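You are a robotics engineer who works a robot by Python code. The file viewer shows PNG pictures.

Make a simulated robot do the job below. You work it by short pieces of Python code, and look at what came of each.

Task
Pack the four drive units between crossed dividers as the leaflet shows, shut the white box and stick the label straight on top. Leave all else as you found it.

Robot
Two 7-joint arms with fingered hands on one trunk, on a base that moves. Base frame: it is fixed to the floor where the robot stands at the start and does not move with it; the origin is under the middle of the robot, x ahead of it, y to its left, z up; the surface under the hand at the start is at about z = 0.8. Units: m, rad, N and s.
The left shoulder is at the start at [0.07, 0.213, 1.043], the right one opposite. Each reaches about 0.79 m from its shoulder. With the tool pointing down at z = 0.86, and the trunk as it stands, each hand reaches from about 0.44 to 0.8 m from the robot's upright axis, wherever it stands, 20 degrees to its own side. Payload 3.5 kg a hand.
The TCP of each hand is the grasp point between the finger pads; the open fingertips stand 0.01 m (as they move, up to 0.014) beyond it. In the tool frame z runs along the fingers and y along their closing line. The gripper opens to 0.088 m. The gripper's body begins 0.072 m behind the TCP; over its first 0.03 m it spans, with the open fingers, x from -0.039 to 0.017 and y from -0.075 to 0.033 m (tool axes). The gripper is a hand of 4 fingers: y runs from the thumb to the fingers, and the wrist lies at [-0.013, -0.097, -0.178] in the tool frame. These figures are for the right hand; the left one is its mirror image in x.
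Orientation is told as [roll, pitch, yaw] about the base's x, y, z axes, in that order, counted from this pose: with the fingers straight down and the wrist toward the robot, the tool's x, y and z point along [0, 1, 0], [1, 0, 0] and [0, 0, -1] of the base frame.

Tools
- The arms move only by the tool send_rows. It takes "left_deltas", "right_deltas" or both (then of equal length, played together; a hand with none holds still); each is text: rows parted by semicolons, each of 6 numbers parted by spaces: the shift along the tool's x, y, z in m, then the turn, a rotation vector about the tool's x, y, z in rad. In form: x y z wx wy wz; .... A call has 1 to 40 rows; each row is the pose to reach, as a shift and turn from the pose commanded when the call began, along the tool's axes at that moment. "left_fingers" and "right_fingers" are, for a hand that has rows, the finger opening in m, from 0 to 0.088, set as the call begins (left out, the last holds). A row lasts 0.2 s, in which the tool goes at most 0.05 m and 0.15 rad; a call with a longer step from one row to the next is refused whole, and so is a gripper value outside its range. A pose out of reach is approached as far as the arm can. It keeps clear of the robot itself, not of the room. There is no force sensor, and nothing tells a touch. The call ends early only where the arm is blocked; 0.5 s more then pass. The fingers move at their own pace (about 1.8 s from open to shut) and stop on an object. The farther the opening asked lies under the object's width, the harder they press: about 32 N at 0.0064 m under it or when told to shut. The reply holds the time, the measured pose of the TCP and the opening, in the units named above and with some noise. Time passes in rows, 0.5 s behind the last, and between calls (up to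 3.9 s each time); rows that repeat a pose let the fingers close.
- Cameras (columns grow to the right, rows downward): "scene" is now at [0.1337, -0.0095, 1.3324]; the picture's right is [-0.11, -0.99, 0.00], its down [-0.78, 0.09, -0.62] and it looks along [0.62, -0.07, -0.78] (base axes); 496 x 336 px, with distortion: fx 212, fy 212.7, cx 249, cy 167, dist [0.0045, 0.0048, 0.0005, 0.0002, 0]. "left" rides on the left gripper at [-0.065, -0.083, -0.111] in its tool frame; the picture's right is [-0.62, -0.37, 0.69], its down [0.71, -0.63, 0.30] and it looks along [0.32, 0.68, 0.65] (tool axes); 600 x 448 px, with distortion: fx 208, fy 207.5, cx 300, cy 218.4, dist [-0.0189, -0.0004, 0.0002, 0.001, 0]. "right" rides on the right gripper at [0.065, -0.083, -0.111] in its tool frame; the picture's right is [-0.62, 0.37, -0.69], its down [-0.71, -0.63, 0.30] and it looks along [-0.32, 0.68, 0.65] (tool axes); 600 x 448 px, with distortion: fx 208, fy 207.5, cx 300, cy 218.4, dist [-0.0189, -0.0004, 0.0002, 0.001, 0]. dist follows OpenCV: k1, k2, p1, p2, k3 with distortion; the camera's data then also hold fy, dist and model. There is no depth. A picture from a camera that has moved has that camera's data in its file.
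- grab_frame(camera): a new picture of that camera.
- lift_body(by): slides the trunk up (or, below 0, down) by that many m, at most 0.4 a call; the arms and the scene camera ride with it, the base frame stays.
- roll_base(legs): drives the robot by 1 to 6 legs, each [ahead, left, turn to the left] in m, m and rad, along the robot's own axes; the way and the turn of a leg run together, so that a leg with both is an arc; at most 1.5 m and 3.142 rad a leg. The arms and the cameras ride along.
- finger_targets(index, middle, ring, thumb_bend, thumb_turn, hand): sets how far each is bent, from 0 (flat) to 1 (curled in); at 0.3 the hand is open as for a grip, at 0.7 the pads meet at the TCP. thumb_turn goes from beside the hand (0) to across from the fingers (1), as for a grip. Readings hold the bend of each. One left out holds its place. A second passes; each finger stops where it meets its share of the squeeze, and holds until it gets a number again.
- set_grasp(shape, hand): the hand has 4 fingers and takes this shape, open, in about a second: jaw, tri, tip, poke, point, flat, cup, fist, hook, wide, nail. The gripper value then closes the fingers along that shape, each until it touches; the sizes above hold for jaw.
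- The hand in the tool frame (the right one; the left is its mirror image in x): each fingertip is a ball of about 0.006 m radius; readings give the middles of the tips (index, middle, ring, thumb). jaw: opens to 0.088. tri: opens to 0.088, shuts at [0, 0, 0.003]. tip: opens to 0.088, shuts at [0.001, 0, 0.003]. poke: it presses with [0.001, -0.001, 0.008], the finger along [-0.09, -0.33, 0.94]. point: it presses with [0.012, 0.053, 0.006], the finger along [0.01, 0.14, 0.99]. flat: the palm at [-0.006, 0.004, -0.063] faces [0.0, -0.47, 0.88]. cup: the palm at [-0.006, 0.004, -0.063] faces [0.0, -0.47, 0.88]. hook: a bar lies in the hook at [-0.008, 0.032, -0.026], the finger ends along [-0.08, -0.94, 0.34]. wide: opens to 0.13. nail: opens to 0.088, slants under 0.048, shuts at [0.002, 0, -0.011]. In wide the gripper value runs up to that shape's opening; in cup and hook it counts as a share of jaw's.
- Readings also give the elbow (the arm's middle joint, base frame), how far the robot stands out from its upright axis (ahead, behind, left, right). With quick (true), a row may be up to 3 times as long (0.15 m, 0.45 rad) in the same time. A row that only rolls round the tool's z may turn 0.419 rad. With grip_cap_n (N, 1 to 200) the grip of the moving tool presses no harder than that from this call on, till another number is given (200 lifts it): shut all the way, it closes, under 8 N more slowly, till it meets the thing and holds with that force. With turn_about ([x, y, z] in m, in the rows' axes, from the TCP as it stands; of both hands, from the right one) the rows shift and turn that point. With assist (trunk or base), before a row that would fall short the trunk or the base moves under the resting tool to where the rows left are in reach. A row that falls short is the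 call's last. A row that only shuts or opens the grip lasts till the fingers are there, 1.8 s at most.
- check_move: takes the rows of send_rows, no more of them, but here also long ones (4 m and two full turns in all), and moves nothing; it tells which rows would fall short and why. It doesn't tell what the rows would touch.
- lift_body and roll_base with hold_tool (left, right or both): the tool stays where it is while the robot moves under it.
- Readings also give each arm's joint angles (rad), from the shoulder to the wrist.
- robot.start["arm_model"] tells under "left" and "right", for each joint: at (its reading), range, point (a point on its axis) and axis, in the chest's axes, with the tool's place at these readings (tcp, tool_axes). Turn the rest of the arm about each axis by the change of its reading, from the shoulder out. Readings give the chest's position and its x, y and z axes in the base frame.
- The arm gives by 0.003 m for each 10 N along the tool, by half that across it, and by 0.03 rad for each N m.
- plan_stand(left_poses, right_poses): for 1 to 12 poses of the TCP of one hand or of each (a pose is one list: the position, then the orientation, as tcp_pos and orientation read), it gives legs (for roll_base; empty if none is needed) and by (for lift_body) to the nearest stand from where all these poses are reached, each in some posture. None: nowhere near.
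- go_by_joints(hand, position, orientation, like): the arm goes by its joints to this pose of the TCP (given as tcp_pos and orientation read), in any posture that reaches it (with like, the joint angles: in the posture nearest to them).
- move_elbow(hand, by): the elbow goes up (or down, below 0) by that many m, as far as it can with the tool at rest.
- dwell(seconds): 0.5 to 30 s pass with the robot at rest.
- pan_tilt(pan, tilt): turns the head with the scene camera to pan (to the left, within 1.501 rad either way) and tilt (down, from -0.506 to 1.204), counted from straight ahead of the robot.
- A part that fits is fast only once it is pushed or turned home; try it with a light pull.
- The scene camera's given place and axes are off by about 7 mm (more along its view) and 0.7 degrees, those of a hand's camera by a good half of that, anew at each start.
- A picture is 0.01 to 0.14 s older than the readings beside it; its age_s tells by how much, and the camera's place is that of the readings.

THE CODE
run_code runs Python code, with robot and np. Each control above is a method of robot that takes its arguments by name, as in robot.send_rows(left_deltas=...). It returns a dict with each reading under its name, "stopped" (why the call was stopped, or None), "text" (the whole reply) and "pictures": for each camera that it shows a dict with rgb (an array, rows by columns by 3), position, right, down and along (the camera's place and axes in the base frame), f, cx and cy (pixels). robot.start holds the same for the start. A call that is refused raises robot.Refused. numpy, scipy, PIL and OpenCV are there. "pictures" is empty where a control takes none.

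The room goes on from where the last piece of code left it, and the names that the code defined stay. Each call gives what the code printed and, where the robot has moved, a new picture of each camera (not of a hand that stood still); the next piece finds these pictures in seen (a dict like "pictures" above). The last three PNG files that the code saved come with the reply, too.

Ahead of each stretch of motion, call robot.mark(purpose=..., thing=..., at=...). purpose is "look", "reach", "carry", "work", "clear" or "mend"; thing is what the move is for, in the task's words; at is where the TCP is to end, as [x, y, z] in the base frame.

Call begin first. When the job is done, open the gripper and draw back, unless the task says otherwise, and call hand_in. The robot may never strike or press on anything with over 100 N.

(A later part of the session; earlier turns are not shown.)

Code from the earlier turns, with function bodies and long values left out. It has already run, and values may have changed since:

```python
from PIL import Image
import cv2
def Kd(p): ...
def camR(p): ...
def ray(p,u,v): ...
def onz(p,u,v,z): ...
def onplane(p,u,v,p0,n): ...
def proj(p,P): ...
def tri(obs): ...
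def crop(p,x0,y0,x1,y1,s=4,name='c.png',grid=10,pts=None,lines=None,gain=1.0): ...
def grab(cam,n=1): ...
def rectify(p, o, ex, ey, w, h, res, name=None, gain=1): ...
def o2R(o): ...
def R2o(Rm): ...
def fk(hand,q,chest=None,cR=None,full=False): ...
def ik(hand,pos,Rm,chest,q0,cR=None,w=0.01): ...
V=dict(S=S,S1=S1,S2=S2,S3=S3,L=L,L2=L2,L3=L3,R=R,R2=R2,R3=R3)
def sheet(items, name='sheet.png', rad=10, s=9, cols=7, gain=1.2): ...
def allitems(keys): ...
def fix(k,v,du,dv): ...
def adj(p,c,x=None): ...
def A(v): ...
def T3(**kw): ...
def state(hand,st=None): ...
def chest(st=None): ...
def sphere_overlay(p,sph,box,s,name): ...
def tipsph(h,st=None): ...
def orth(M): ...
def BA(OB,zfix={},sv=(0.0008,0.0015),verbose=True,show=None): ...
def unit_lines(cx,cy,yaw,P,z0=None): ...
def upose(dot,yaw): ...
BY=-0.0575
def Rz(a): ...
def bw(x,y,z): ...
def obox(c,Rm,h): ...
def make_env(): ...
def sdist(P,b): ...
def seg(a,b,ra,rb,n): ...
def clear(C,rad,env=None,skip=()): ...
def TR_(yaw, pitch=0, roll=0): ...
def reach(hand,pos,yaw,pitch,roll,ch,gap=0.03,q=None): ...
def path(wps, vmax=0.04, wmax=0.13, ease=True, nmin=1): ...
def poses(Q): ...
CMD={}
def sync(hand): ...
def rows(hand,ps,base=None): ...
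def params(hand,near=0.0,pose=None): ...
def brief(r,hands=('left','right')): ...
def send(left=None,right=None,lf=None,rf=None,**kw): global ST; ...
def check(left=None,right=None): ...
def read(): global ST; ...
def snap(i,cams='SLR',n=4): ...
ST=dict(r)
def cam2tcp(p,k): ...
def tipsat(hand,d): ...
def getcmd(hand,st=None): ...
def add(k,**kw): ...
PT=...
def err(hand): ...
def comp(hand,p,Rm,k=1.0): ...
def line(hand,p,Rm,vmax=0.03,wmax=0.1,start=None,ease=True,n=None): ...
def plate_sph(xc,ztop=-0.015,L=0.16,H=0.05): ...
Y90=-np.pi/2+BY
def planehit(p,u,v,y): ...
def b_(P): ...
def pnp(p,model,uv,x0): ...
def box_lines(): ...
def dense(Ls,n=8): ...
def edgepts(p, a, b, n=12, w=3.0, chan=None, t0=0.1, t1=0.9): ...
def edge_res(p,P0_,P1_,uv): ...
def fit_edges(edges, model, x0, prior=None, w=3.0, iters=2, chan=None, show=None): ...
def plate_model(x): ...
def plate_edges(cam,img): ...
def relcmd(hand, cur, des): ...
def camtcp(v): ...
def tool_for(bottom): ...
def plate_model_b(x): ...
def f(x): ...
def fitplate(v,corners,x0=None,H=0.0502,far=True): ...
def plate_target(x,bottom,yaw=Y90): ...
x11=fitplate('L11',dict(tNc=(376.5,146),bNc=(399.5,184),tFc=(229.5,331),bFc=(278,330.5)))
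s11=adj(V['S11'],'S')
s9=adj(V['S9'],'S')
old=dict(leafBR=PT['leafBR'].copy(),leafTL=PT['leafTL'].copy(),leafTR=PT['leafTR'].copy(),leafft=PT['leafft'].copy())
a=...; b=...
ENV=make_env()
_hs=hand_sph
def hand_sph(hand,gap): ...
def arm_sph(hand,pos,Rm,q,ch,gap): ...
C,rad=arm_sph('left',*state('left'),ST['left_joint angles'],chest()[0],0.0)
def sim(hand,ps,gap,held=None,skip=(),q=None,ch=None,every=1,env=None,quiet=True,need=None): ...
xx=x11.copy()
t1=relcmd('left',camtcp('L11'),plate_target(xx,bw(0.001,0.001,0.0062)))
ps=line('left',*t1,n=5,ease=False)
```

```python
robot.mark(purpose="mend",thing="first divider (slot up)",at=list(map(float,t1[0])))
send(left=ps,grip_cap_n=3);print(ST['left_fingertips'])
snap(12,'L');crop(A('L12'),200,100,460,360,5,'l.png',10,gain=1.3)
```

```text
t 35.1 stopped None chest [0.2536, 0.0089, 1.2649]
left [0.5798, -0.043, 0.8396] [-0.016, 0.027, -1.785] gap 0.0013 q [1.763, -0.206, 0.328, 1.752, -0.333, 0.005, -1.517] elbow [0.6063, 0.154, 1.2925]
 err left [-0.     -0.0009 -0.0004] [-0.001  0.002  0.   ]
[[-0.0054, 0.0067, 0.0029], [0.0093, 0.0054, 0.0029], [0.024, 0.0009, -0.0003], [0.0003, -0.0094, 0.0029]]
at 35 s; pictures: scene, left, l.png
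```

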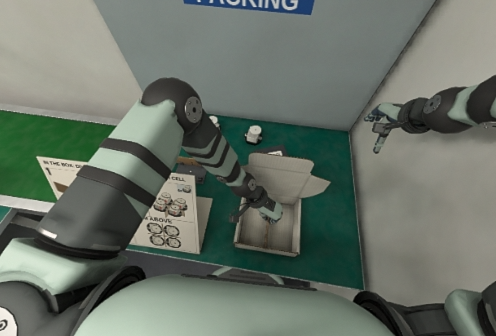

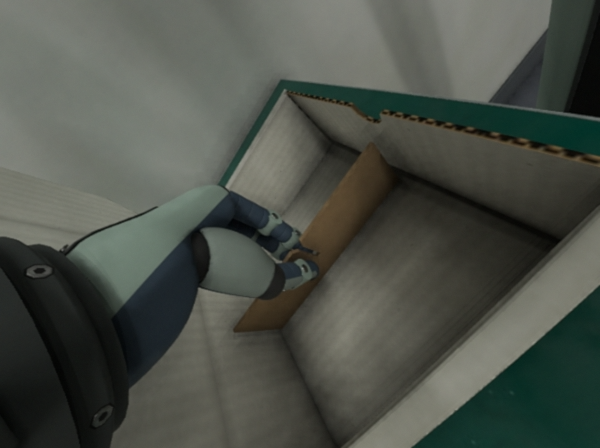

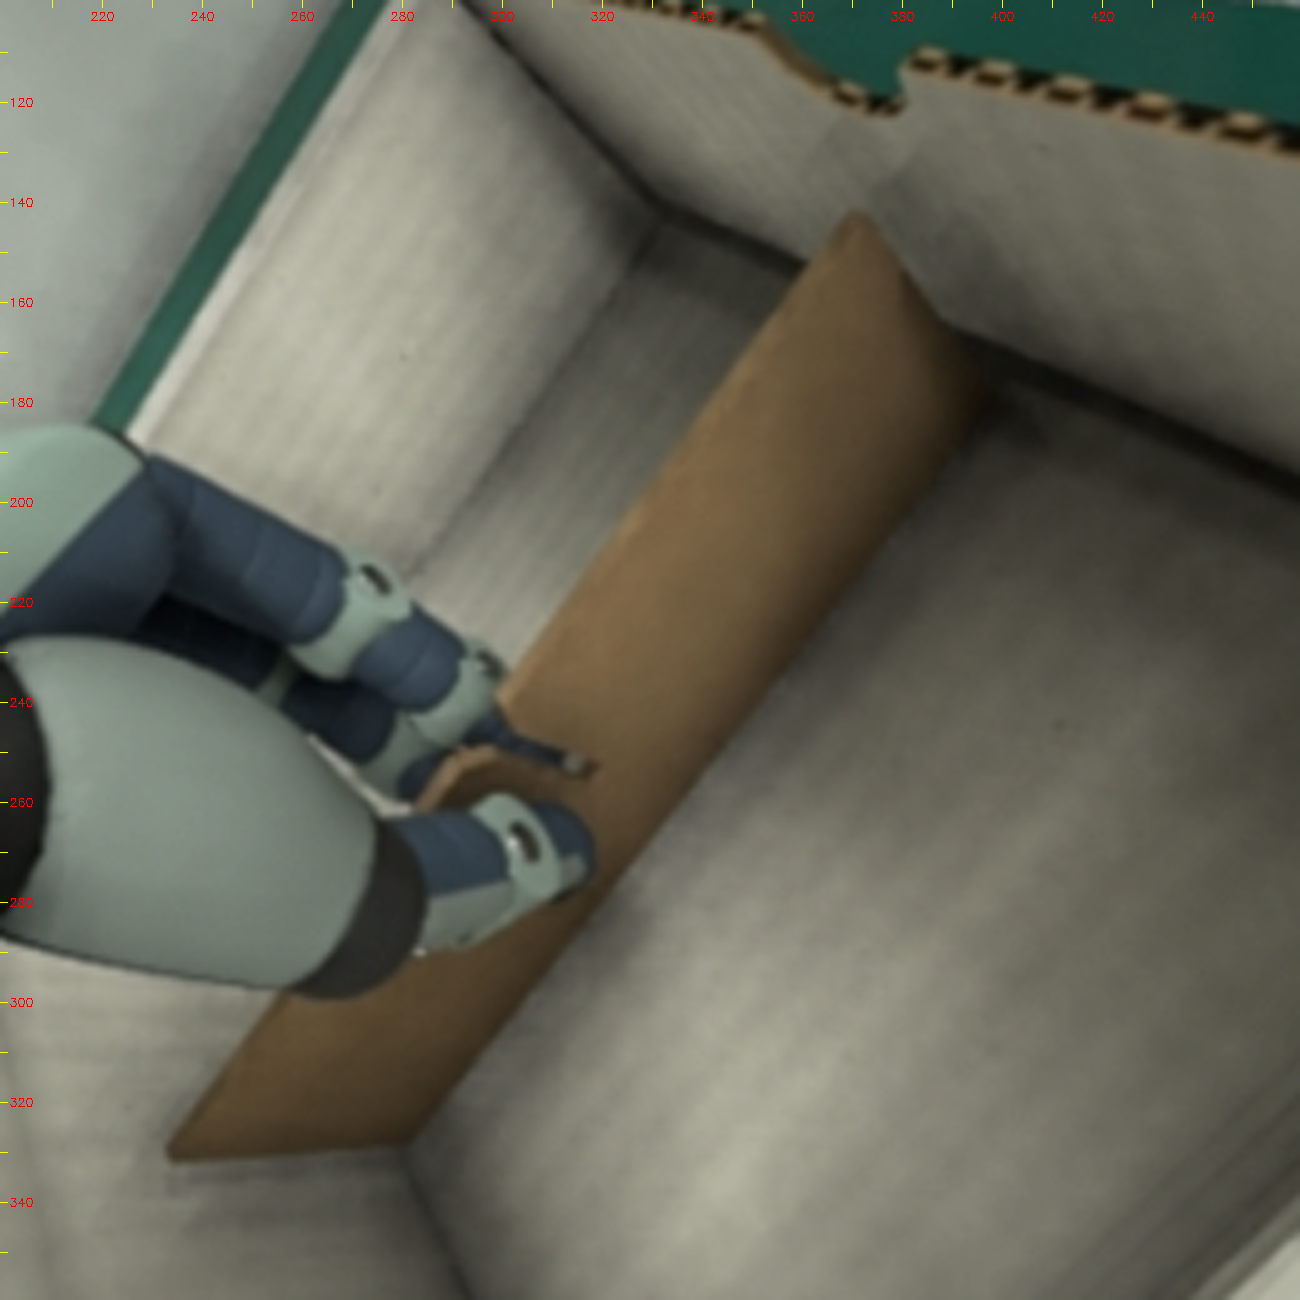

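```python
x12=fitplate('L12',dict(tNc=(372.5,142.5),bNc=(399.5,179.5),tFc=(233.5,332),bFc=(281.5,328)))
print(camtcp('L12')[0])
```

```text
x [-0.0076  0.0018  0.035  -0.0506  0.0316 -0.172   0.16    0.0501  0.003 ] 
sd [0.0001 0.0002 0.0003 0.0035 0.0032 0.0026 0.0002 0.0002 0.0001]
[('tNf-tFf', 33, -0.0, 0.14), ('bNc-bFc', 27, -0.1, 0.4), ('tNc-bNc', 12, -0.14, 0.55), ('tNf-tFf', 6, -0.04, 0.05), ('bNc-bFc', 21, 0.03, 0.1), ('tFc-bFc', 12, 0.01, 0.13)]
{'tNc': array([-0.0809,  0.0035,  0.0555]), 'bNc': array([-0.0799,  0.0024,  0.0054]), 'tFc': array([0.0791, 0.006 , 0.0585]), 'bFc': array([0.0801, 0.0049, 0.0084])}
[ 0.5803 -0.0386  0.8389]
at 35 s; pictures: none, as the robot has not moved
```

```python
t1=relcmd('left',camtcp('L12'),plate_target(x12,bw(0.0001,0.0022,0.0053),Y90+0.012));print(params('left',-1.7,t1))
ps=line('left',*t1,n=2,ease=False)
sim('left',ps,0.012,need={'leaflet':0.01,'*':-0.005})
send(left=ps)
snap(13,'L');x13=fitplate('L13',dict(tNc=(372.5,142.5),bNc=(399.5,179.5),tFc=(233.5,332),bFc=(281.5,328)))
```

```text
[ 0.5804 -0.0429  0.8381 -1.7897  0.0476 -0.0365]
worst {'lid': (0.006, 74, 1), 'wings': (0.007, 53, 1), 'table': (0.032, 16, 1), 'bright': (0.043, 19, 1), 'leaflet': (0.045, 73, 0), 'bback': (0.048, 22, 1)} ikerr 0.0000 q [ 1.75 -0.22  0.33  1.72 -0.31 -0.03 -1.49]
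t 35.9 stopped None chest [0.2532, 0.0096, 1.2654]
left [0.5792, -0.0431, 0.8404] [-0.038, 0.046, -1.789] gap 0.0013 q [1.742, -0.175, 0.387, 1.726, -0.25, -0.04, -1.525] elbow [0.6071, 0.166, 1.2909]
 err left [-0.0012 -0.0002  0.0023] [-0.001  0.002  0.001]
x [-0.0073  0.0013  0.0351 -0.0397  0.0424 -0.1708  0.16    0.0501  0.003 ] 
sd [0.0001 0.0002 0.0003 0.0036 0.0032 0.0026 0.0002 0.0002 0.0001]
[('tNf-tFf', 30, 0.0, 0.13), ('bNc-bFc', 27, -0.04, 0.26), ('tNc-bNc', 12, -0.08, 0.43), ('tNf-tFf', 6, -0.02, 0.05), ('bNc-bFc', 21, 0.01, 0.09), ('tFc-bFc', 12, 0.01, 0.14)]
{'tNc': array([-0.0808,  0.0006,  0.057 ]), 'bNc': array([-0.0803,  0.0009,  0.0069]), 'tFc': array([0.0793, 0.0023, 0.0584]), 'bFc': array([0.0797, 0.0025, 0.0083])}
at 36 s; pictures: scene
```

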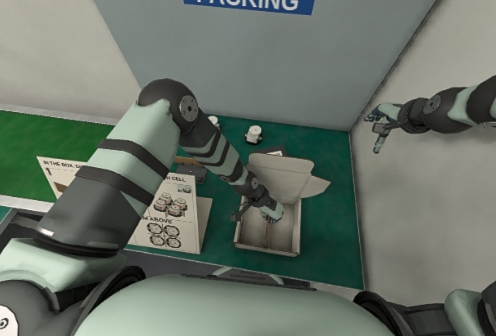

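```python
ST=robot.dwell(seconds=0.7);brief(ST,['left']);print(err('left'))
snap(14,'L');x14=fitplate('L14',dict(tNc=(372.5,142.5),bNc=(399.5,179.5),tFc=(233.5,332),bFc=(281.5,328)))
a=np.hstack([cv2.resize(np.clip(V[v]['rgb'][150:345,255:425]*1.8,0,255).astype(np.uint8),None,fx=3,fy=3,interpolation=cv2.INTER_CUBIC) for v in('L10','L12','L14')]);Image.fromarray(a).save('a.png')
```

```text
t 36.6 stopped None chest [0.2531, 0.0095, 1.2655]
left [0.5793, -0.0432, 0.8402] [-0.038, 0.046, -1.789] gap 0.0013 q [1.742, -0.175, 0.386, 1.726, -0.25, -0.04, -1.527] elbow [0.6071, 0.166, 1.2909]
(array([-0.0011, -0.0003,  0.0021]), array([-0.0012,  0.0018,  0.0007]))
x [-0.0073  0.0012  0.0349 -0.0393  0.0408 -0.1683  0.16    0.0501  0.003 ] 
sd [0.0001 0.0002 0.0003 0.0038 0.0031 0.0026 0.0002 0.0002 0.0001]
[('tNf-tFf', 33, 0.0, 0.08), ('bNc-bFc', 27, -0.06, 0.36), ('tNc-bNc', 12, -0.1, 0.42), ('tNf-tFf', 6, -0.05, 0.01), ('bNc-bFc', 21, 0.01, 0.1), ('tFc-bFc', 12, 0.01, 0.16)]
{'tNc': array([-0.0806,  0.0009,  0.0571]), 'bNc': array([-0.0802,  0.0012,  0.007 ]), 'tFc': array([0.0795, 0.0022, 0.0583]), 'bFc': array([0.0798, 0.0025, 0.0082])}
at 37 s; pictures: scene, a.png
```

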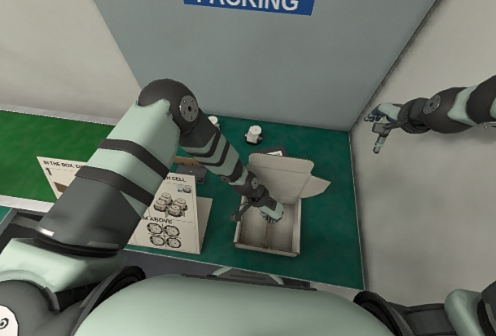

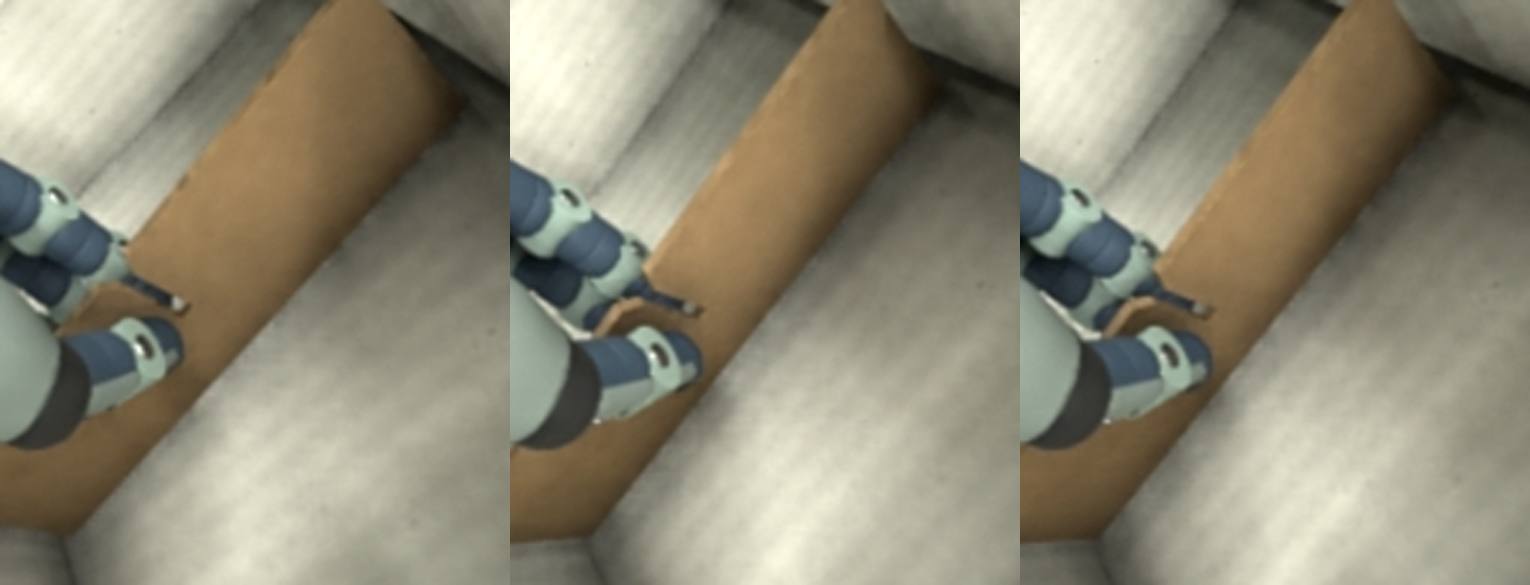

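```python
robot.mark(purpose="clear",thing="first divider (slot up)",at=[0.58,-0.043,0.84])
send(left=[CMD['left']],lf=0.011);print(ST['left_fingertips'])
snap(15,'L');crop(A('L15'),200,100,460,360,5,'l.png',10,gain=1.3)
x15=fitplate('L15',dict(tNc=(372.5,142.5),bNc=(399.5,179.5),tFc=(233.5,332),bFc=(281.5,328)))
```

```text
t 37.7 stopped None chest [0.2531, 0.0095, 1.2655]
left [0.5793, -0.0432, 0.8403] [-0.038, 0.046, -1.789] gap 0.0089 q [1.742, -0.175, 0.386, 1.726, -0.25, -0.04, -1.527] elbow [0.6071, 0.166, 1.2909]
 err left [-0.0011 -0.0003  0.0022] [-0.001  0.002  0.001]
[[-0.0046, 0.0107, 0.003], [0.0091, 0.011, 0.003], [0.0237, 0.0122, 0.0002], [0.0006, -0.0113, 0.0026]]
x [-0.0073  0.0025  0.0364 -0.0582  0.0339 -0.171   0.16    0.0502  0.003 ] 
sd [0.0001 0.0002 0.0003 0.0034 0.0033 0.0026 0.0002 0.0002 0.0001]
[('tNf-tFf', 30, 0.02, 0.12), ('bNc-bFc', 27, -0.05, 0.26), ('tNc-bNc', 12, -0.12, 0.53), ('tNf-tFf', 6, -0.09, 0.05), ('bNc-bFc', 18, 0.04, 0.11), ('tFc-bFc', 12, 0.0, 0.11)]
{'tNc': array([-0.0803,  0.0004,  0.0564]), 'bNc': array([-0.0804, -0.0002,  0.0062]), 'tFc': array([0.0797, 0.0022, 0.0562]), 'bFc': array([0.0796, 0.0015, 0.0061])}
at 38 s; pictures: scene, left, l.png
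```

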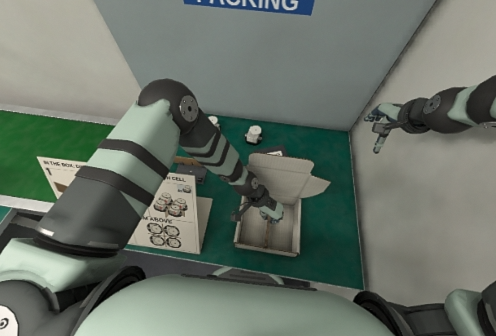

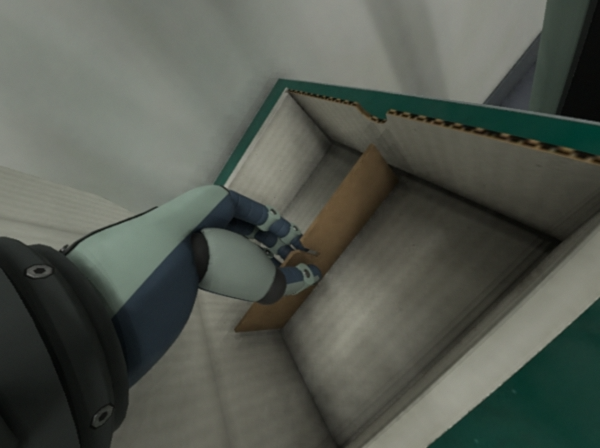

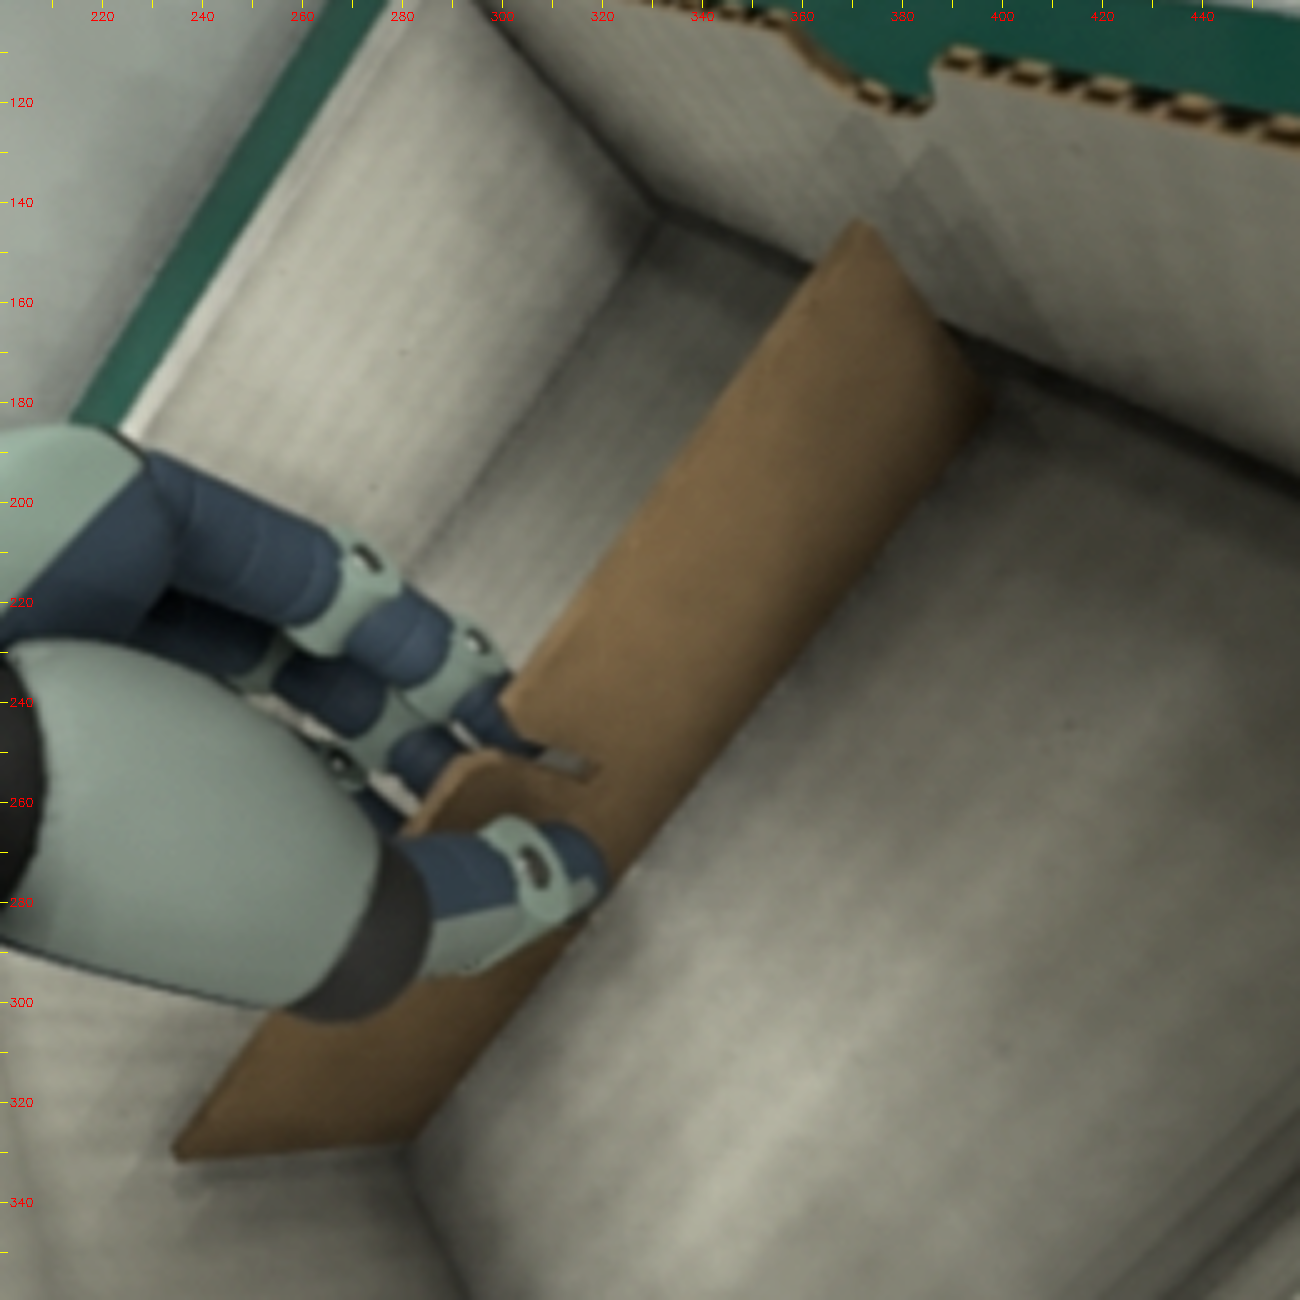

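```python
ch=chest()[0]
Bc=(PT['Btr']+PT['Btl'])/2;YB=-np.arctan2(PT['Btl'][0]-PT['Btr'][0],PT['Btl'][1]-PT['Btr'][1]);print(Bc,YB)
Bdir=np.array([-np.sin(YB),np.cos(YB),0]);Bg=Bc+Bdir*0.019-[0,0,0.014]
q_start=np.array([2.0,0.15,0,1.7,-0.1,0.35,-0.2])
for pitch in(0,-0.08,0.08,0.14):
  for roll in(0,-0.3,0.3):
    Rm=TR_(YB,pitch,roll);q,e1,e2=ik('left',Bg,Rm,ch,q_start);C,rad=arm_sph('left',Bg,Rm,q,ch,0.03);p_=fk('left',q,ch,full=True)[2]
    print(pitch,roll,q.round(2),p_[3].round(3),p_[5].round(3),clear(C,rad,skip=('table',)))
for cz in(1.267,1.2):
    ch2=np.array([ch[0],ch[1],cz]);Bg2=Bc-Bdir*0.019-[0,0,0.014];Rm=TR_(YB-np.pi);q,e1,e2=ik('left',Bg2,Rm,ch2,[1.478,0.024,-0.276,0.749,-0.784,-1.302,-2.59]);C,rad=arm_sph('left',Bg2,Rm,q,ch2,0.03);print(q.round(2),e1,e2,clear(C,rad,skip=('table',)))
```

```text
[0.7791 0.2686 0.8545] -0.0556177433208395
0 0 [ 1.79  0.24 -0.08  1.62 -0.23  0.44 -0.33] [0.606 0.294 1.301] [0.684 0.305 1.018] {'leaflet': (-0.001, 73), 'wings': (0.108, 51), 'lid': (0.17, 51)}
0 -0.3 [ 1.72  0.44 -0.06  1.48 -0.54  0.23 -0.4 ] [0.588 0.351 1.277] [0.687 0.357 1.007] {'leaflet': (-0.015, 73), 'wings': (0.145, 51), 'lid': (0.207, 51)}
0 0.3 [ 1.78  0.03 -0.02  1.65  0.2   0.54 -0.14] [0.615 0.232 1.3  ] [0.681 0.252 1.014] {'leaflet': (0.002, 73), 'wings': (0.077, 51), 'bback': (0.139, 51)}
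-0.08 0 [ 1.77  0.24 -0.1   1.65 -0.29  0.57 -0.36] [0.606 0.297 1.296] [0.67  0.306 1.01 ] {'leaflet': (-0.015, 73), 'wings': (0.108, 51), 'lid': (0.17, 51)}
-0.08 -0.3 [ 1.69  0.46 -0.08  1.5  -0.62  0.33 -0.47] [0.586 0.354 1.27 ] [0.674 0.358 0.998] {'leaflet': (-0.021, 73), 'wings': (0.145, 51), 'lid': (0.207, 51)}
-0.08 0.3 [ 1.76  0.05  0.    1.68  0.22  0.67 -0.13] [0.615 0.238 1.295] [0.668 0.253 1.006] {'leaflet': (-0.01, 73), 'wings': (0.077, 51), 'bback': (0.136, 51)}
0.08 0 [ 1.8   0.22 -0.07  1.58 -0.18  0.32 -0.29] [0.607 0.29  1.305] [0.699 0.305 1.025] {'leaflet': (0.012, 73), 'wings': (0.11, 51), 'lid': (0.171, 51)}
0.08 -0.3 [ 1.73  0.43 -0.05  1.45 -0.47  0.13 -0.34] [0.59  0.346 1.281] [0.701 0.357 1.014] {'leaflet': (-0.004, 73), 'wings': (0.147, 51), 'lid': (0.208, 51)}
0.08 0.3 [ 1.79  0.01 -0.03  1.61  0.19  0.41 -0.16] [0.615 0.228 1.303] [0.695 0.252 1.021] {'leaflet': (0.014, 73), 'wings': (0.079, 51), 'lid': (0.14, 51)}
0.14 0 [ 1.81  0.21 -0.07  1.54 -0.15  0.23 -0.27] [0.607 0.287 1.306] [0.71  0.304 1.03 ] {'leaflet': (0.021, 73), 'wings': (0.111, 51), 'lid': (0.172, 51)}
0.14 -0.3 [ 1.74  0.42 -0.04  1.42 -0.42  0.05 -0.3 ] [0.591 0.343 1.283] [0.711 0.356 1.019] {'leaflet': (0.006, 73), 'wings': (0.148, 51), 'lid': (0.209, 51)}
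0.14 0.3 [ 1.8   0.   -0.05  1.58  0.17  0.31 -0.17] [0.615 0.225 1.305] [0.706 0.251 1.026] {'leaflet': (0.022, 73), 'wings': (0.08, 52), 'lid': (0.141, 51)}
[ 1.25  0.04 -0.03  0.2  -0.23 -1.65 -3.  ] 0.00835002943024227 0.042191179026726984 {'leaflet': (0.016, 63), 'wings': (0.1, 60), 'lid': (0.144, 61)}
[ 1.46  0.07 -0.02  0.41 -0.43 -1.7  -2.82] 7.95627041559825e-05 0.0004456798338867811 {'leaflet': (0.014, 63), 'wings': (0.104, 61), 'lid': (0.149, 62)}
at 38 s; pictures: none, as the robot has not moved
```

```python
ENV['divA']=obox(bw(-0.0003,-0.0004,0.031),Rz(BY+0.011),[0.08,0.0015,0.025])
PB=0.18
s0=params('left',[-1.79,0.046,-0.036]);up=s0.copy();up[2]+=0.04;up[0]-=0.002
Q=np.vstack([[s0],path([s0,up],vmax=0.02,ease=False),path([up,[0.568,-0.04,0.98,-1.68,0.03,0],[0.575,0.02,1.10,-1.4,0.03,0],[0.69,0.17,1.135,-0.7,0.1,0],[0.785,0.28,1.05,-0.15,PB,0],[Bg[0]+0.002,Bg[1],0.90,YB,PB,0]],vmax=0.045,wmax=0.14)]);ps=poses(Q);print(len(ps))
sim('left',ps+[(Bg,ps[-1][1])],0.036,skip=('table','divA'),need={'leaflet':0.02,'*':0.003})
check(left=ps)
```

```text
24
worst {'lid': (0.007, 74, 0), 'wings': (0.007, 53, 0), 'leaflet': (0.028, 73, 24), 'bright': (0.036, 19, 0), 'bback': (0.048, 22, 0), 'bleft': (0.05, 31, 0)} ikerr 0.0000 q [ 1.8   0.38  0.16  1.52  0.05  0.16 -0.45]
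every row is in reach
left fingertips at the last pose, as now bent (base frame): [[0.792, 0.282, 0.896], [0.793, 0.296, 0.896], [0.795, 0.311, 0.898], [0.77, 0.289, 0.9]]
at 38 s; pictures: scene
```

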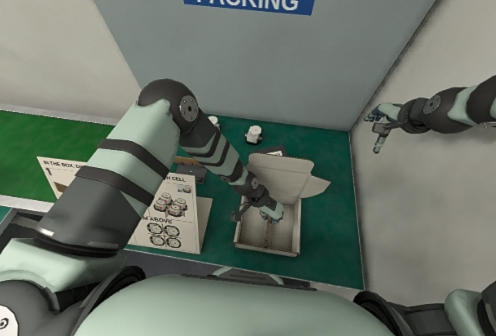

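```python
robot.mark(purpose="reach",thing="second divider (slot down)",at=list(map(float,Bg)))
send(left=ps,lf=0.036)
snap(16,'SL')
C,rad=arm_sph('left',*state('left'),ST['left_joint angles'],chest()[0],0.036);print(clear(C,rad))
sim('left',[(Bg,ps[-1][1])],0.036,skip=('table',))
crop(A('L16'),230,130,500,400,4,'l.png',10,gain=1.4);crop(A('S16'),200,130,340,280,7,'s.png',10)
```

```text
t 44.2 stopped None chest [0.2538, 0.0098, 1.2683]
left [0.783, 0.2889, 0.9021] [0.002, 0.18, -0.055] gap 0.0337 q [2.0, 0.398, 0.143, 1.656, 0.106, 0.112, -0.44] elbow [0.5773, 0.3364, 1.3559]
 err left [0.0009 0.0014 0.0021] [ 0.002 -0.     0.   ]
{'leaflet': (0.071, 54), 'table': (0.093, 0), 'wings': (0.115, 51)}
worst {'leaflet': (0.029, 73, 0), 'wings': (0.113, 51, 0), 'lid': (0.173, 51, 0), 'bback': (0.187, 51, 0), 'bleft': (0.187, 51, 0), 'disp': (0.229, 51, 0)} ikerr 0.0000 q [ 1.79  0.38  0.16  1.51  0.05  0.16 -0.45]
at 44 s; pictures: scene, left, l.png, s.png
```

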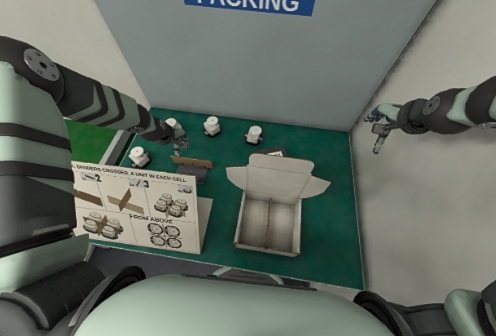

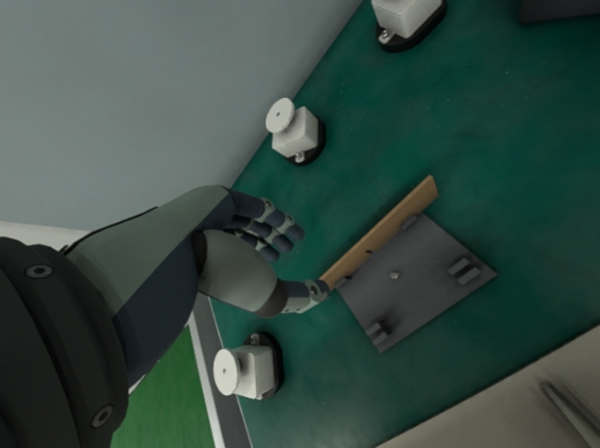

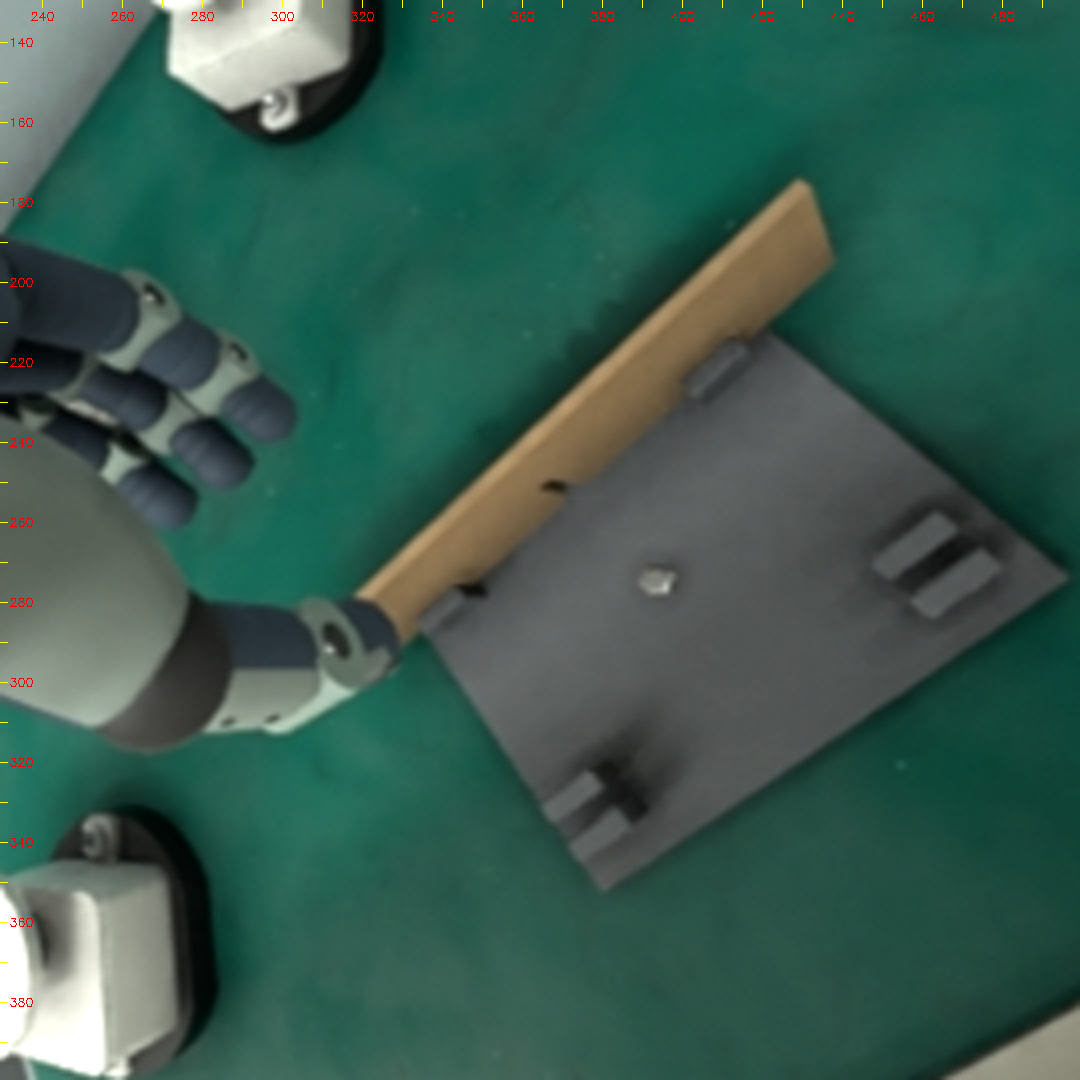

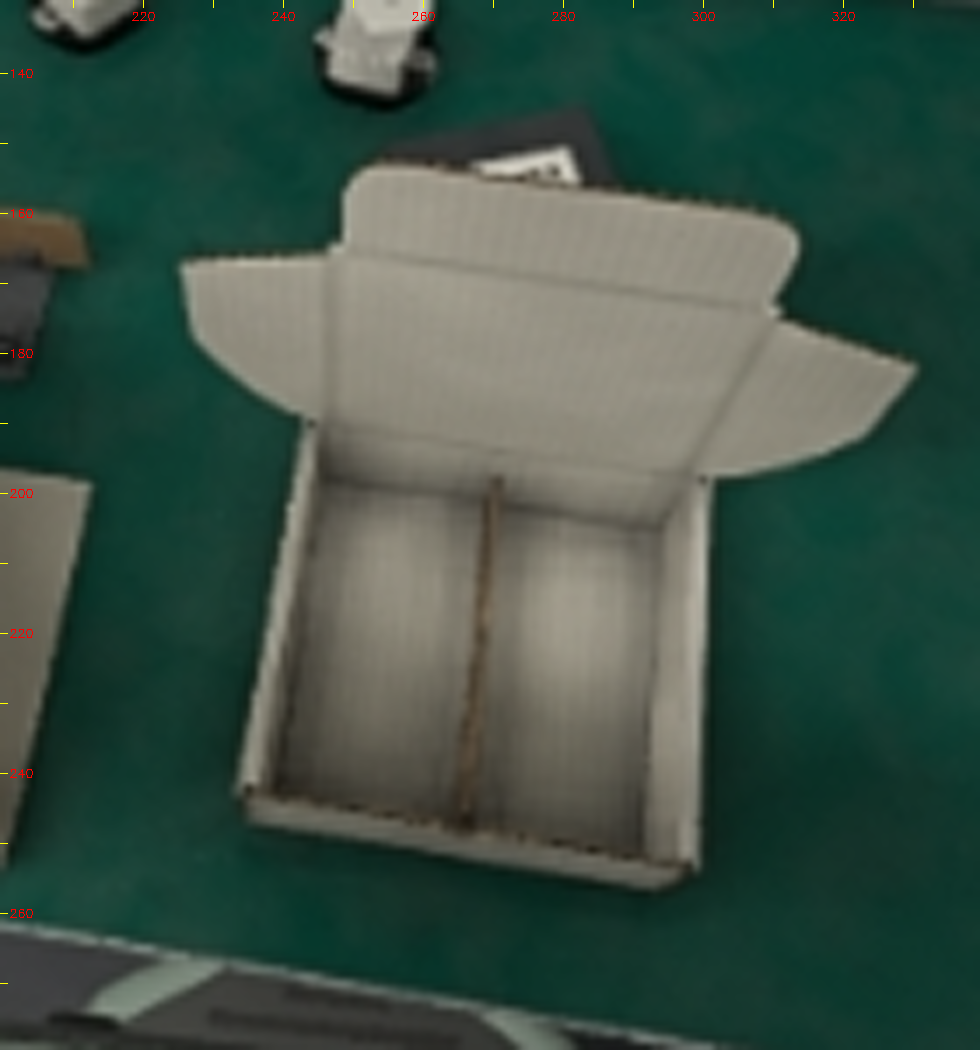

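```python
l16=adj(V['L16'],'L');print(onz(l16,430.3,174.7,PT['Btr'][2])-PT['Btr'],onz(l16,393.5,274.5,PT['dot'][2])-PT['dot'])
off=onz(l16,393.5,274.5,PT['dot'][2])-PT['dot']
des=(Bg+off+[0.0008,0,0],TR_(YB,0.14,0))
t1=relcmd('left',camtcp('L16'),des);ps=line('left',*t1,vmax=0.025)
sim('left',ps,0.036,skip=('table',),need={'leaflet':0.02})
send(left=ps)
send(left=[CMD['left']],lf=0.0,grip_cap_n=16);print(ST['left_fingertips'])
snap(17,'SL');crop(A('L17'),200,100,500,420,4,'l.png',10,gain=1.5)
```

```text
[-0.0008 -0.0008  0.    ] [ 0.0002 -0.0014  0.    ]
worst {'leaflet': (0.022, 73, 3), 'wings': (0.107, 51, 3), 'lid': (0.168, 51, 3), 'bback': (0.181, 51, 3), 'bleft': (0.181, 51, 3), 'disp': (0.226, 51, 3)} ikerr 0.0000 q [ 1.78  0.38  0.17  1.54  0.03  0.22 -0.46]
t 45.3 stopped None chest [0.2539, 0.0099, 1.2683]
left [0.7795, 0.283, 0.8413] [0.0, 0.144, -0.055] gap 0.0337 q [1.803, 0.38, 0.164, 1.557, 0.037, 0.227, -0.45] elbow [0.5959, 0.3294, 1.3058]
 err left [-0.0006 -0.      0.0026] [0.002 0.003 0.001]
t 47.0 stopped None chest [0.2538, 0.0097, 1.2683]
left [0.7792, 0.2827, 0.8415] [0.0, 0.144, -0.055] gap 0.0001 q [1.805, 0.38, 0.164, 1.559, 0.037, 0.227, -0.45] elbow [0.5959, 0.3294, 1.3058]
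 err left [-0.0009 -0.0003  0.0028] [0.002 0.003 0.001]
[[-0.0046, 0.0045, 0.0049], [0.0101, 0.0056, 0.003], [0.0235, 0.0054, -0.0007], [-0.0002, -0.0068, 0.0031]]
at 47 s; pictures: scene, left, l.png
```

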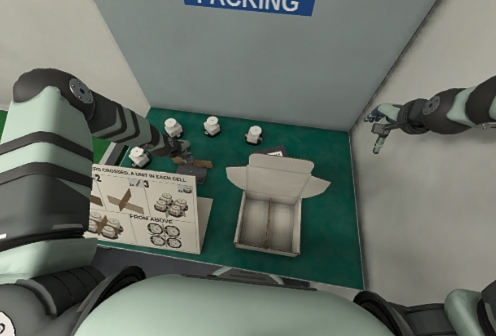

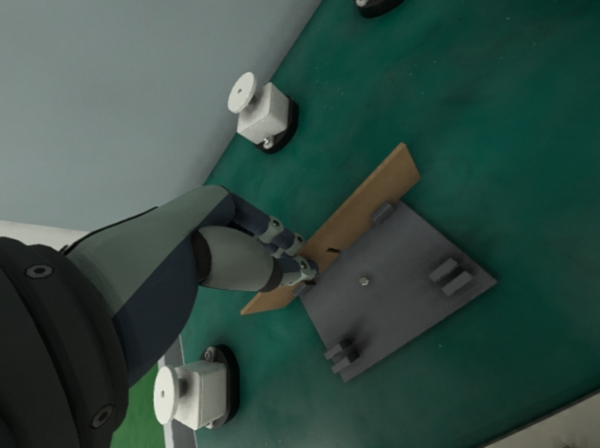

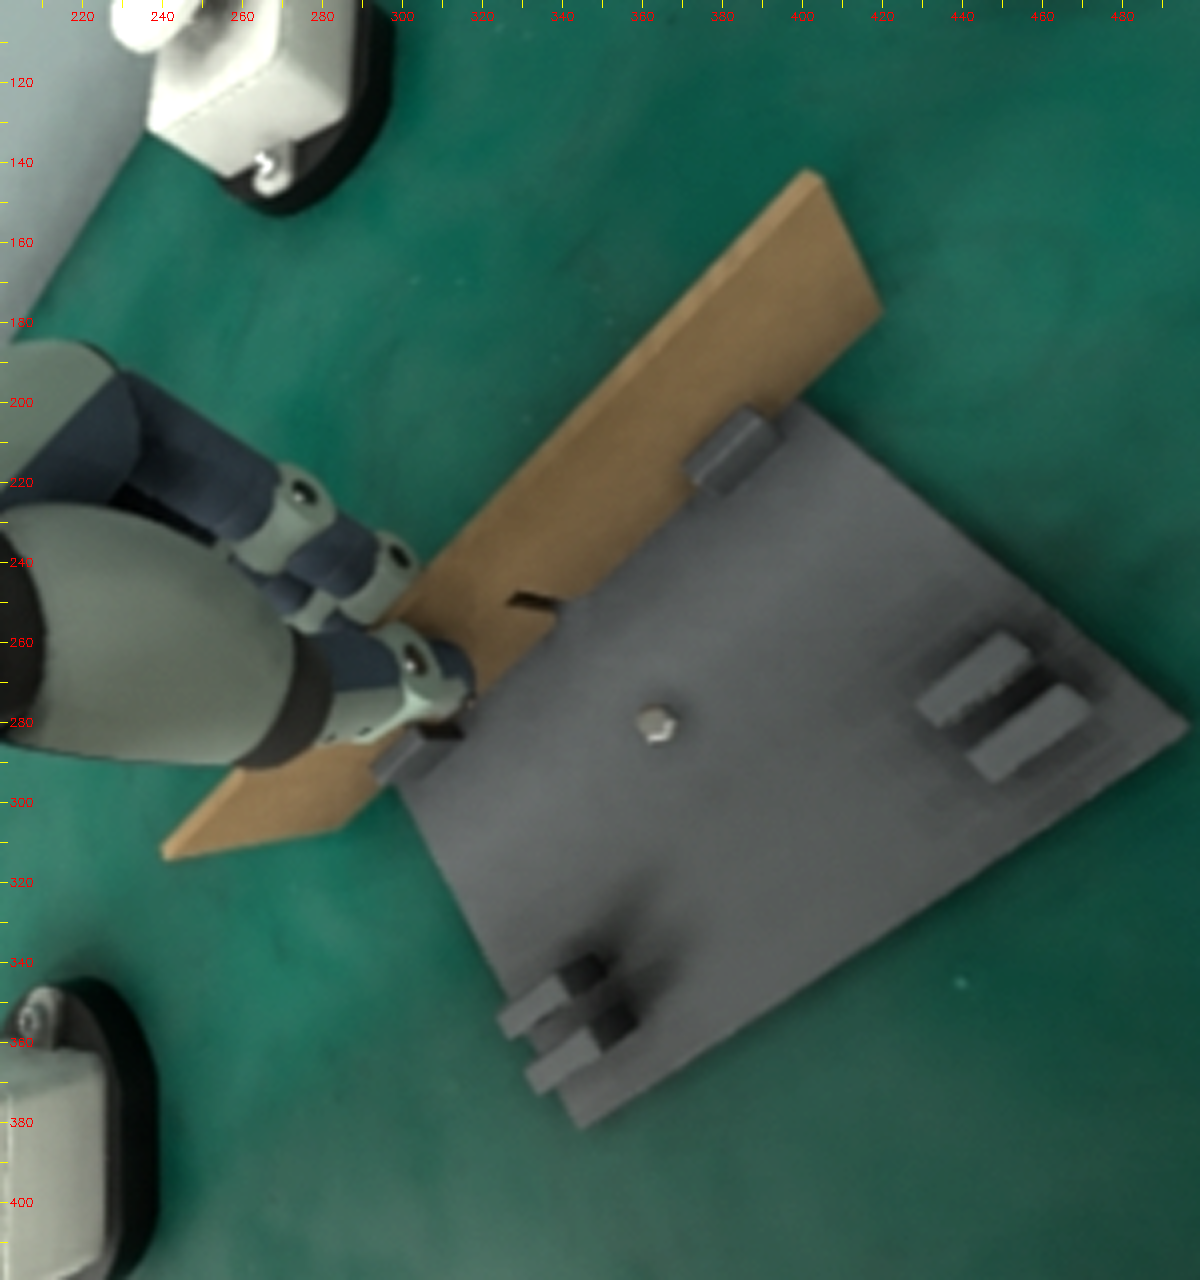

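```python
heldB=plate_sph(-0.017)
s0=params('left',[YB,0.14,0]);up=s0.copy();up[2]+=0.03;up[0]+=0.002
hov=bw(-0.0003+0.002,0.017,0.056+0.02+0.036)
Q=np.vstack([path([s0,up],vmax=0.015,ease=False),path([up,[0.79,0.285,0.97,YB,0.14,0],[0.765,0.26,1.10,YB,0.1,0],[0.66,0.17,1.15,YB,0.03,0],[0.58,0.04,1.125,BY,0,0],[0.573,-0.018,1.02,BY,0,0],[*hov,BY+0.011,0,0]],vmax=0.045,wmax=0.14)]);ps=poses(Q);print(len(ps))
fin=(hov-[0,0,0.07],ps[-1][1])
sim('left',ps+[fin],0.0,heldB,every=2,skip=('table','divA'),quiet=False)
check(left=ps+[fin])
```

```text
22
0 [0.781 0.283 0.849] [ 1.82  0.39  0.16  1.56  0.04  0.22 -0.45] 0.000 0.000 {'leaflet': (0.027, 73), 'wings': (0.108, 51), 'disp': (0.166, 75)}
2 [0.782 0.283 0.869] [ 1.88  0.39  0.15  1.61  0.05  0.2  -0.45] 0.000 0.000 {'leaflet': (0.04, 73), 'wings': (0.108, 51), 'disp': (0.166, 75)}
4 [0.789 0.285 0.922] [ 2.05  0.4   0.14  1.69  0.1   0.13 -0.44] 0.000 0.000 {'leaflet': (0.077, 54), 'wings': (0.112, 51), 'disp': (0.168, 160)}
6 [0.787 0.282 1.011] [ 2.32  0.4   0.12  1.82  0.18  0.01 -0.41] 0.000 0.000 {'leaflet': (0.108, 52), 'wings': (0.134, 160), 'lid': (0.171, 51)}
8 [0.767 0.262 1.096] [ 2.6   0.37  0.13  1.97  0.26 -0.08 -0.34] 0.000 0.000 {'wings': (0.11, 160), 'leaflet': (0.14, 26), 'lid': (0.153, 160)}
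10 [0.707 0.214 1.139] [ 2.84  0.31  0.21  2.25  0.33 -0.02 -0.16] 0.000 0.000 {'wings': (0.075, 160), 'lid': (0.081, 160), 'leaflet': (0.101, 164)}
12 [0.645 0.151 1.149] [2.97 0.21 0.46 2.48 0.43 0.04 0.17] 0.000 0.000 {'lid': (0.026, 160), 'leaflet': (0.06, 171), 'wings': (0.081, 160)}
14 [0.595 0.078 1.138] [ 2.97  0.    0.81  2.51  0.53 -0.01  0.58] 0.006 0.032 {'leaflet': (0.04, 176), 'lid': (0.064, 2), 'wings': (0.095, 160)}
16 [0.576 0.009 1.092] [ 2.9  -0.31  1.02  2.45  0.57  0.08  0.91] 0.000 0.000 {'lid': (0.05, 3), 'wings': (0.086, 160), 'leaflet': (0.093, 176)}
18 [ 0.573 -0.019  1.007] [ 2.27 -0.4   1.11  2.31  1.15  0.31  1.02] 0.000 0.000 {'lid': (0.05, 3), 'wings': (0.05, 3), 'bleft': (0.1, 176)}
20 [ 0.574 -0.023  0.927] [ 1.77 -0.4   0.99  2.12  1.44  0.57  0.98] 0.000 0.000 {'bleft': (0.021, 176), 'bright': (0.021, 160), 'lid': (0.049, 3)}
22 [ 0.575 -0.023  0.839] [ 1.47 -0.4   0.8   1.86  1.36  0.78  0.83] 0.000 0.000 {'bleft': (0.008, 91), 'bright': (0.008, 75), 'bfront': (0.048, 31)}
worst {'bleft': (0.008, 91, 22), 'bright': (0.008, 75, 22), 'lid': (0.026, 160, 12), 'leaflet': (0.027, 73, 0), 'bfront': (0.048, 31, 22), 'bback': (0.048, 3, 22)} ikerr 0.0064 q [ 1.47 -0.4   0.8   1.86  1.36  0.78  0.83]
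left hand would fall short: row 14, 15 (row 14: joint 1, 4 at its end (1 is at the shoulder); short by 0.013 m and 0.0 rad; another posture of the arm reaches the last pose; with assist the robot looks for a place from which the rows are in reach)
left fingertips at the last pose, as now bent (base frame): [[0.578, -0.028, 0.836], [0.581, -0.014, 0.837], [0.579, 0.0, 0.84], [0.567, -0.022, 0.837]]
at 47 s; pictures: scene
```

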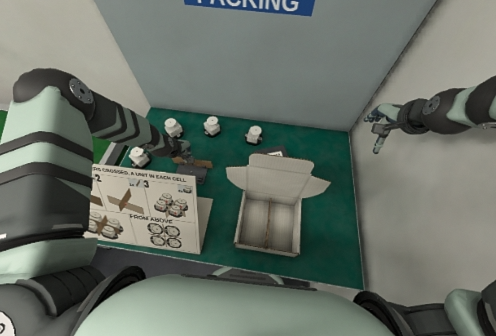

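```python
Q=np.vstack([path([s0,up],vmax=0.015,ease=False),path([up,[0.79,0.285,0.97,YB,0.14,0],[0.765,0.26,1.09,YB-0.05,0.2,0],[0.665,0.18,1.14,YB-0.2,0.28,0],[0.59,0.045,1.11,BY-0.2,0.24,0],[0.575,-0.018,1.01,BY-0.07,0.1,0],[*hov,BY+0.011,0,0]],vmax=0.045,wmax=0.14)]);ps=poses(Q);print(len(ps))
sim('left',ps+[fin],0.0,heldB,every=2,skip=('table','divA'),quiet=False)
check(left=ps+[fin])
```

```text
22
0 [0.781 0.283 0.849] [ 1.82  0.39  0.16  1.56  0.04  0.22 -0.45] 0.000 0.000 {'leaflet': (0.027, 73), 'wings': (0.108, 51), 'disp': (0.166, 75)}
2 [0.782 0.283 0.869] [ 1.88  0.39  0.15  1.61  0.05  0.2  -0.45] 0.000 0.000 {'leaflet': (0.04, 73), 'wings': (0.108, 51), 'disp': (0.166, 75)}
4 [0.789 0.285 0.92 ] [ 2.04  0.4   0.14  1.69  0.1   0.14 -0.44] 0.000 0.000 {'leaflet': (0.076, 54), 'wings': (0.112, 51), 'disp': (0.168, 160)}
6 [0.787 0.282 1.006] [ 2.3   0.4   0.12  1.8   0.18 -0.01 -0.41] 0.000 0.000 {'leaflet': (0.107, 52), 'wings': (0.134, 160), 'lid': (0.171, 51)}
8 [0.767 0.262 1.087] [ 2.55  0.35  0.13  1.89  0.25 -0.21 -0.38] 0.000 0.000 {'wings': (0.102, 160), 'leaflet': (0.139, 26), 'lid': (0.148, 160)}
10 [0.707 0.218 1.13 ] [ 2.75  0.3   0.2   2.08  0.29 -0.31 -0.35] 0.000 0.000 {'wings': (0.063, 160), 'leaflet': (0.082, 162), 'lid': (0.082, 143)}
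12 [0.648 0.157 1.139] [ 2.87  0.23  0.35  2.28  0.31 -0.28 -0.16] 0.000 0.000 {'leaflet': (0.049, 169), 'lid': (0.05, 126), 'wings': (0.08, 165)}
14 [0.606 0.084 1.124] [ 2.88  0.06  0.59  2.38  0.3  -0.19  0.16] 0.000 0.000 {'leaflet': (0.029, 176), 'lid': (0.042, 3), 'wings': (0.082, 173)}
16 [0.582 0.015 1.082] [ 2.81 -0.2   0.8   2.37  0.33 -0.01  0.5 ] 0.000 0.000 {'lid': (0.034, 21), 'wings': (0.072, 18), 'leaflet': (0.086, 176)}
18 [ 0.575 -0.019  1.004] [ 2.43 -0.4   0.97  2.29  0.79  0.26  0.84] 0.000 0.000 {'lid': (0.044, 23), 'wings': (0.044, 21), 'bleft': (0.097, 176)}
20 [ 0.575 -0.023  0.926] [ 1.8  -0.4   0.98  2.12  1.37  0.56  0.95] 0.000 0.000 {'bleft': (0.021, 176), 'bright': (0.021, 160), 'lid': (0.048, 19)}
22 [ 0.575 -0.023  0.839] [ 1.47 -0.4   0.8   1.86  1.36  0.78  0.83] 0.000 0.000 {'bleft': (0.008, 91), 'bright': (0.008, 75), 'bfront': (0.048, 31)}
worst {'bleft': (0.008, 91, 22), 'bright': (0.008, 75, 22), 'leaflet': (0.027, 73, 0), 'lid': (0.034, 21, 16), 'wings': (0.044, 21, 18), 'bfront': (0.048, 31, 22)} ikerr 0.0000 q [ 1.47 -0.4   0.8   1.86  1.36  0.78  0.83]
every row is in reach
left fingertips at the last pose, as now bent (base frame): [[0.578, -0.028, 0.836], [0.581, -0.014, 0.837], [0.579, 0.0, 0.84], [0.567, -0.022, 0.837]]
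at 47 s; pictures: scene
```

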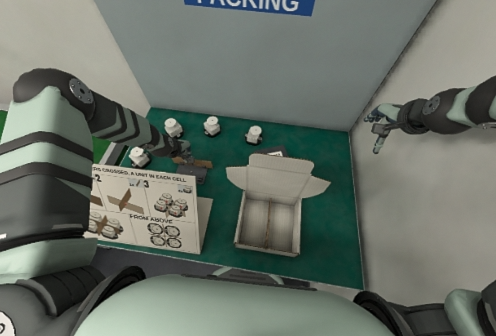

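```python
robot.mark(purpose="carry",thing="second divider (slot down)",at=list(map(float,fin[0])))
send(left=ps);print(ST['left_fingertips'])
snap(18,'SL');crop(A('L18'),200,60,560,420,4,'l.png',10,gain=1.3,lines=dense(box_lines()));crop(A('S18'),200,130,340,280,7,'s.png',10)
```

```text
t 53.8 stopped None chest [0.251, 0.0089, 1.2649]
left [0.5735, -0.0213, 0.9103] [0.004, 0.004, -0.046] gap 0.0001 q [1.726, -0.405, 0.958, 2.087, 1.438, 0.606, 0.979] elbow [0.5828, 0.0874, 1.2916]
 err left [-0.0012  0.0016  0.0013] [0.004 0.004 0.   ]
[[-0.006, 0.0057, 0.0038], [0.0085, 0.0047, 0.003], [0.0242, 0.0011, 0.0005], [0.0006, -0.0043, 0.0029]]
at 54 s; pictures: scene, left, l.png, s.png
```

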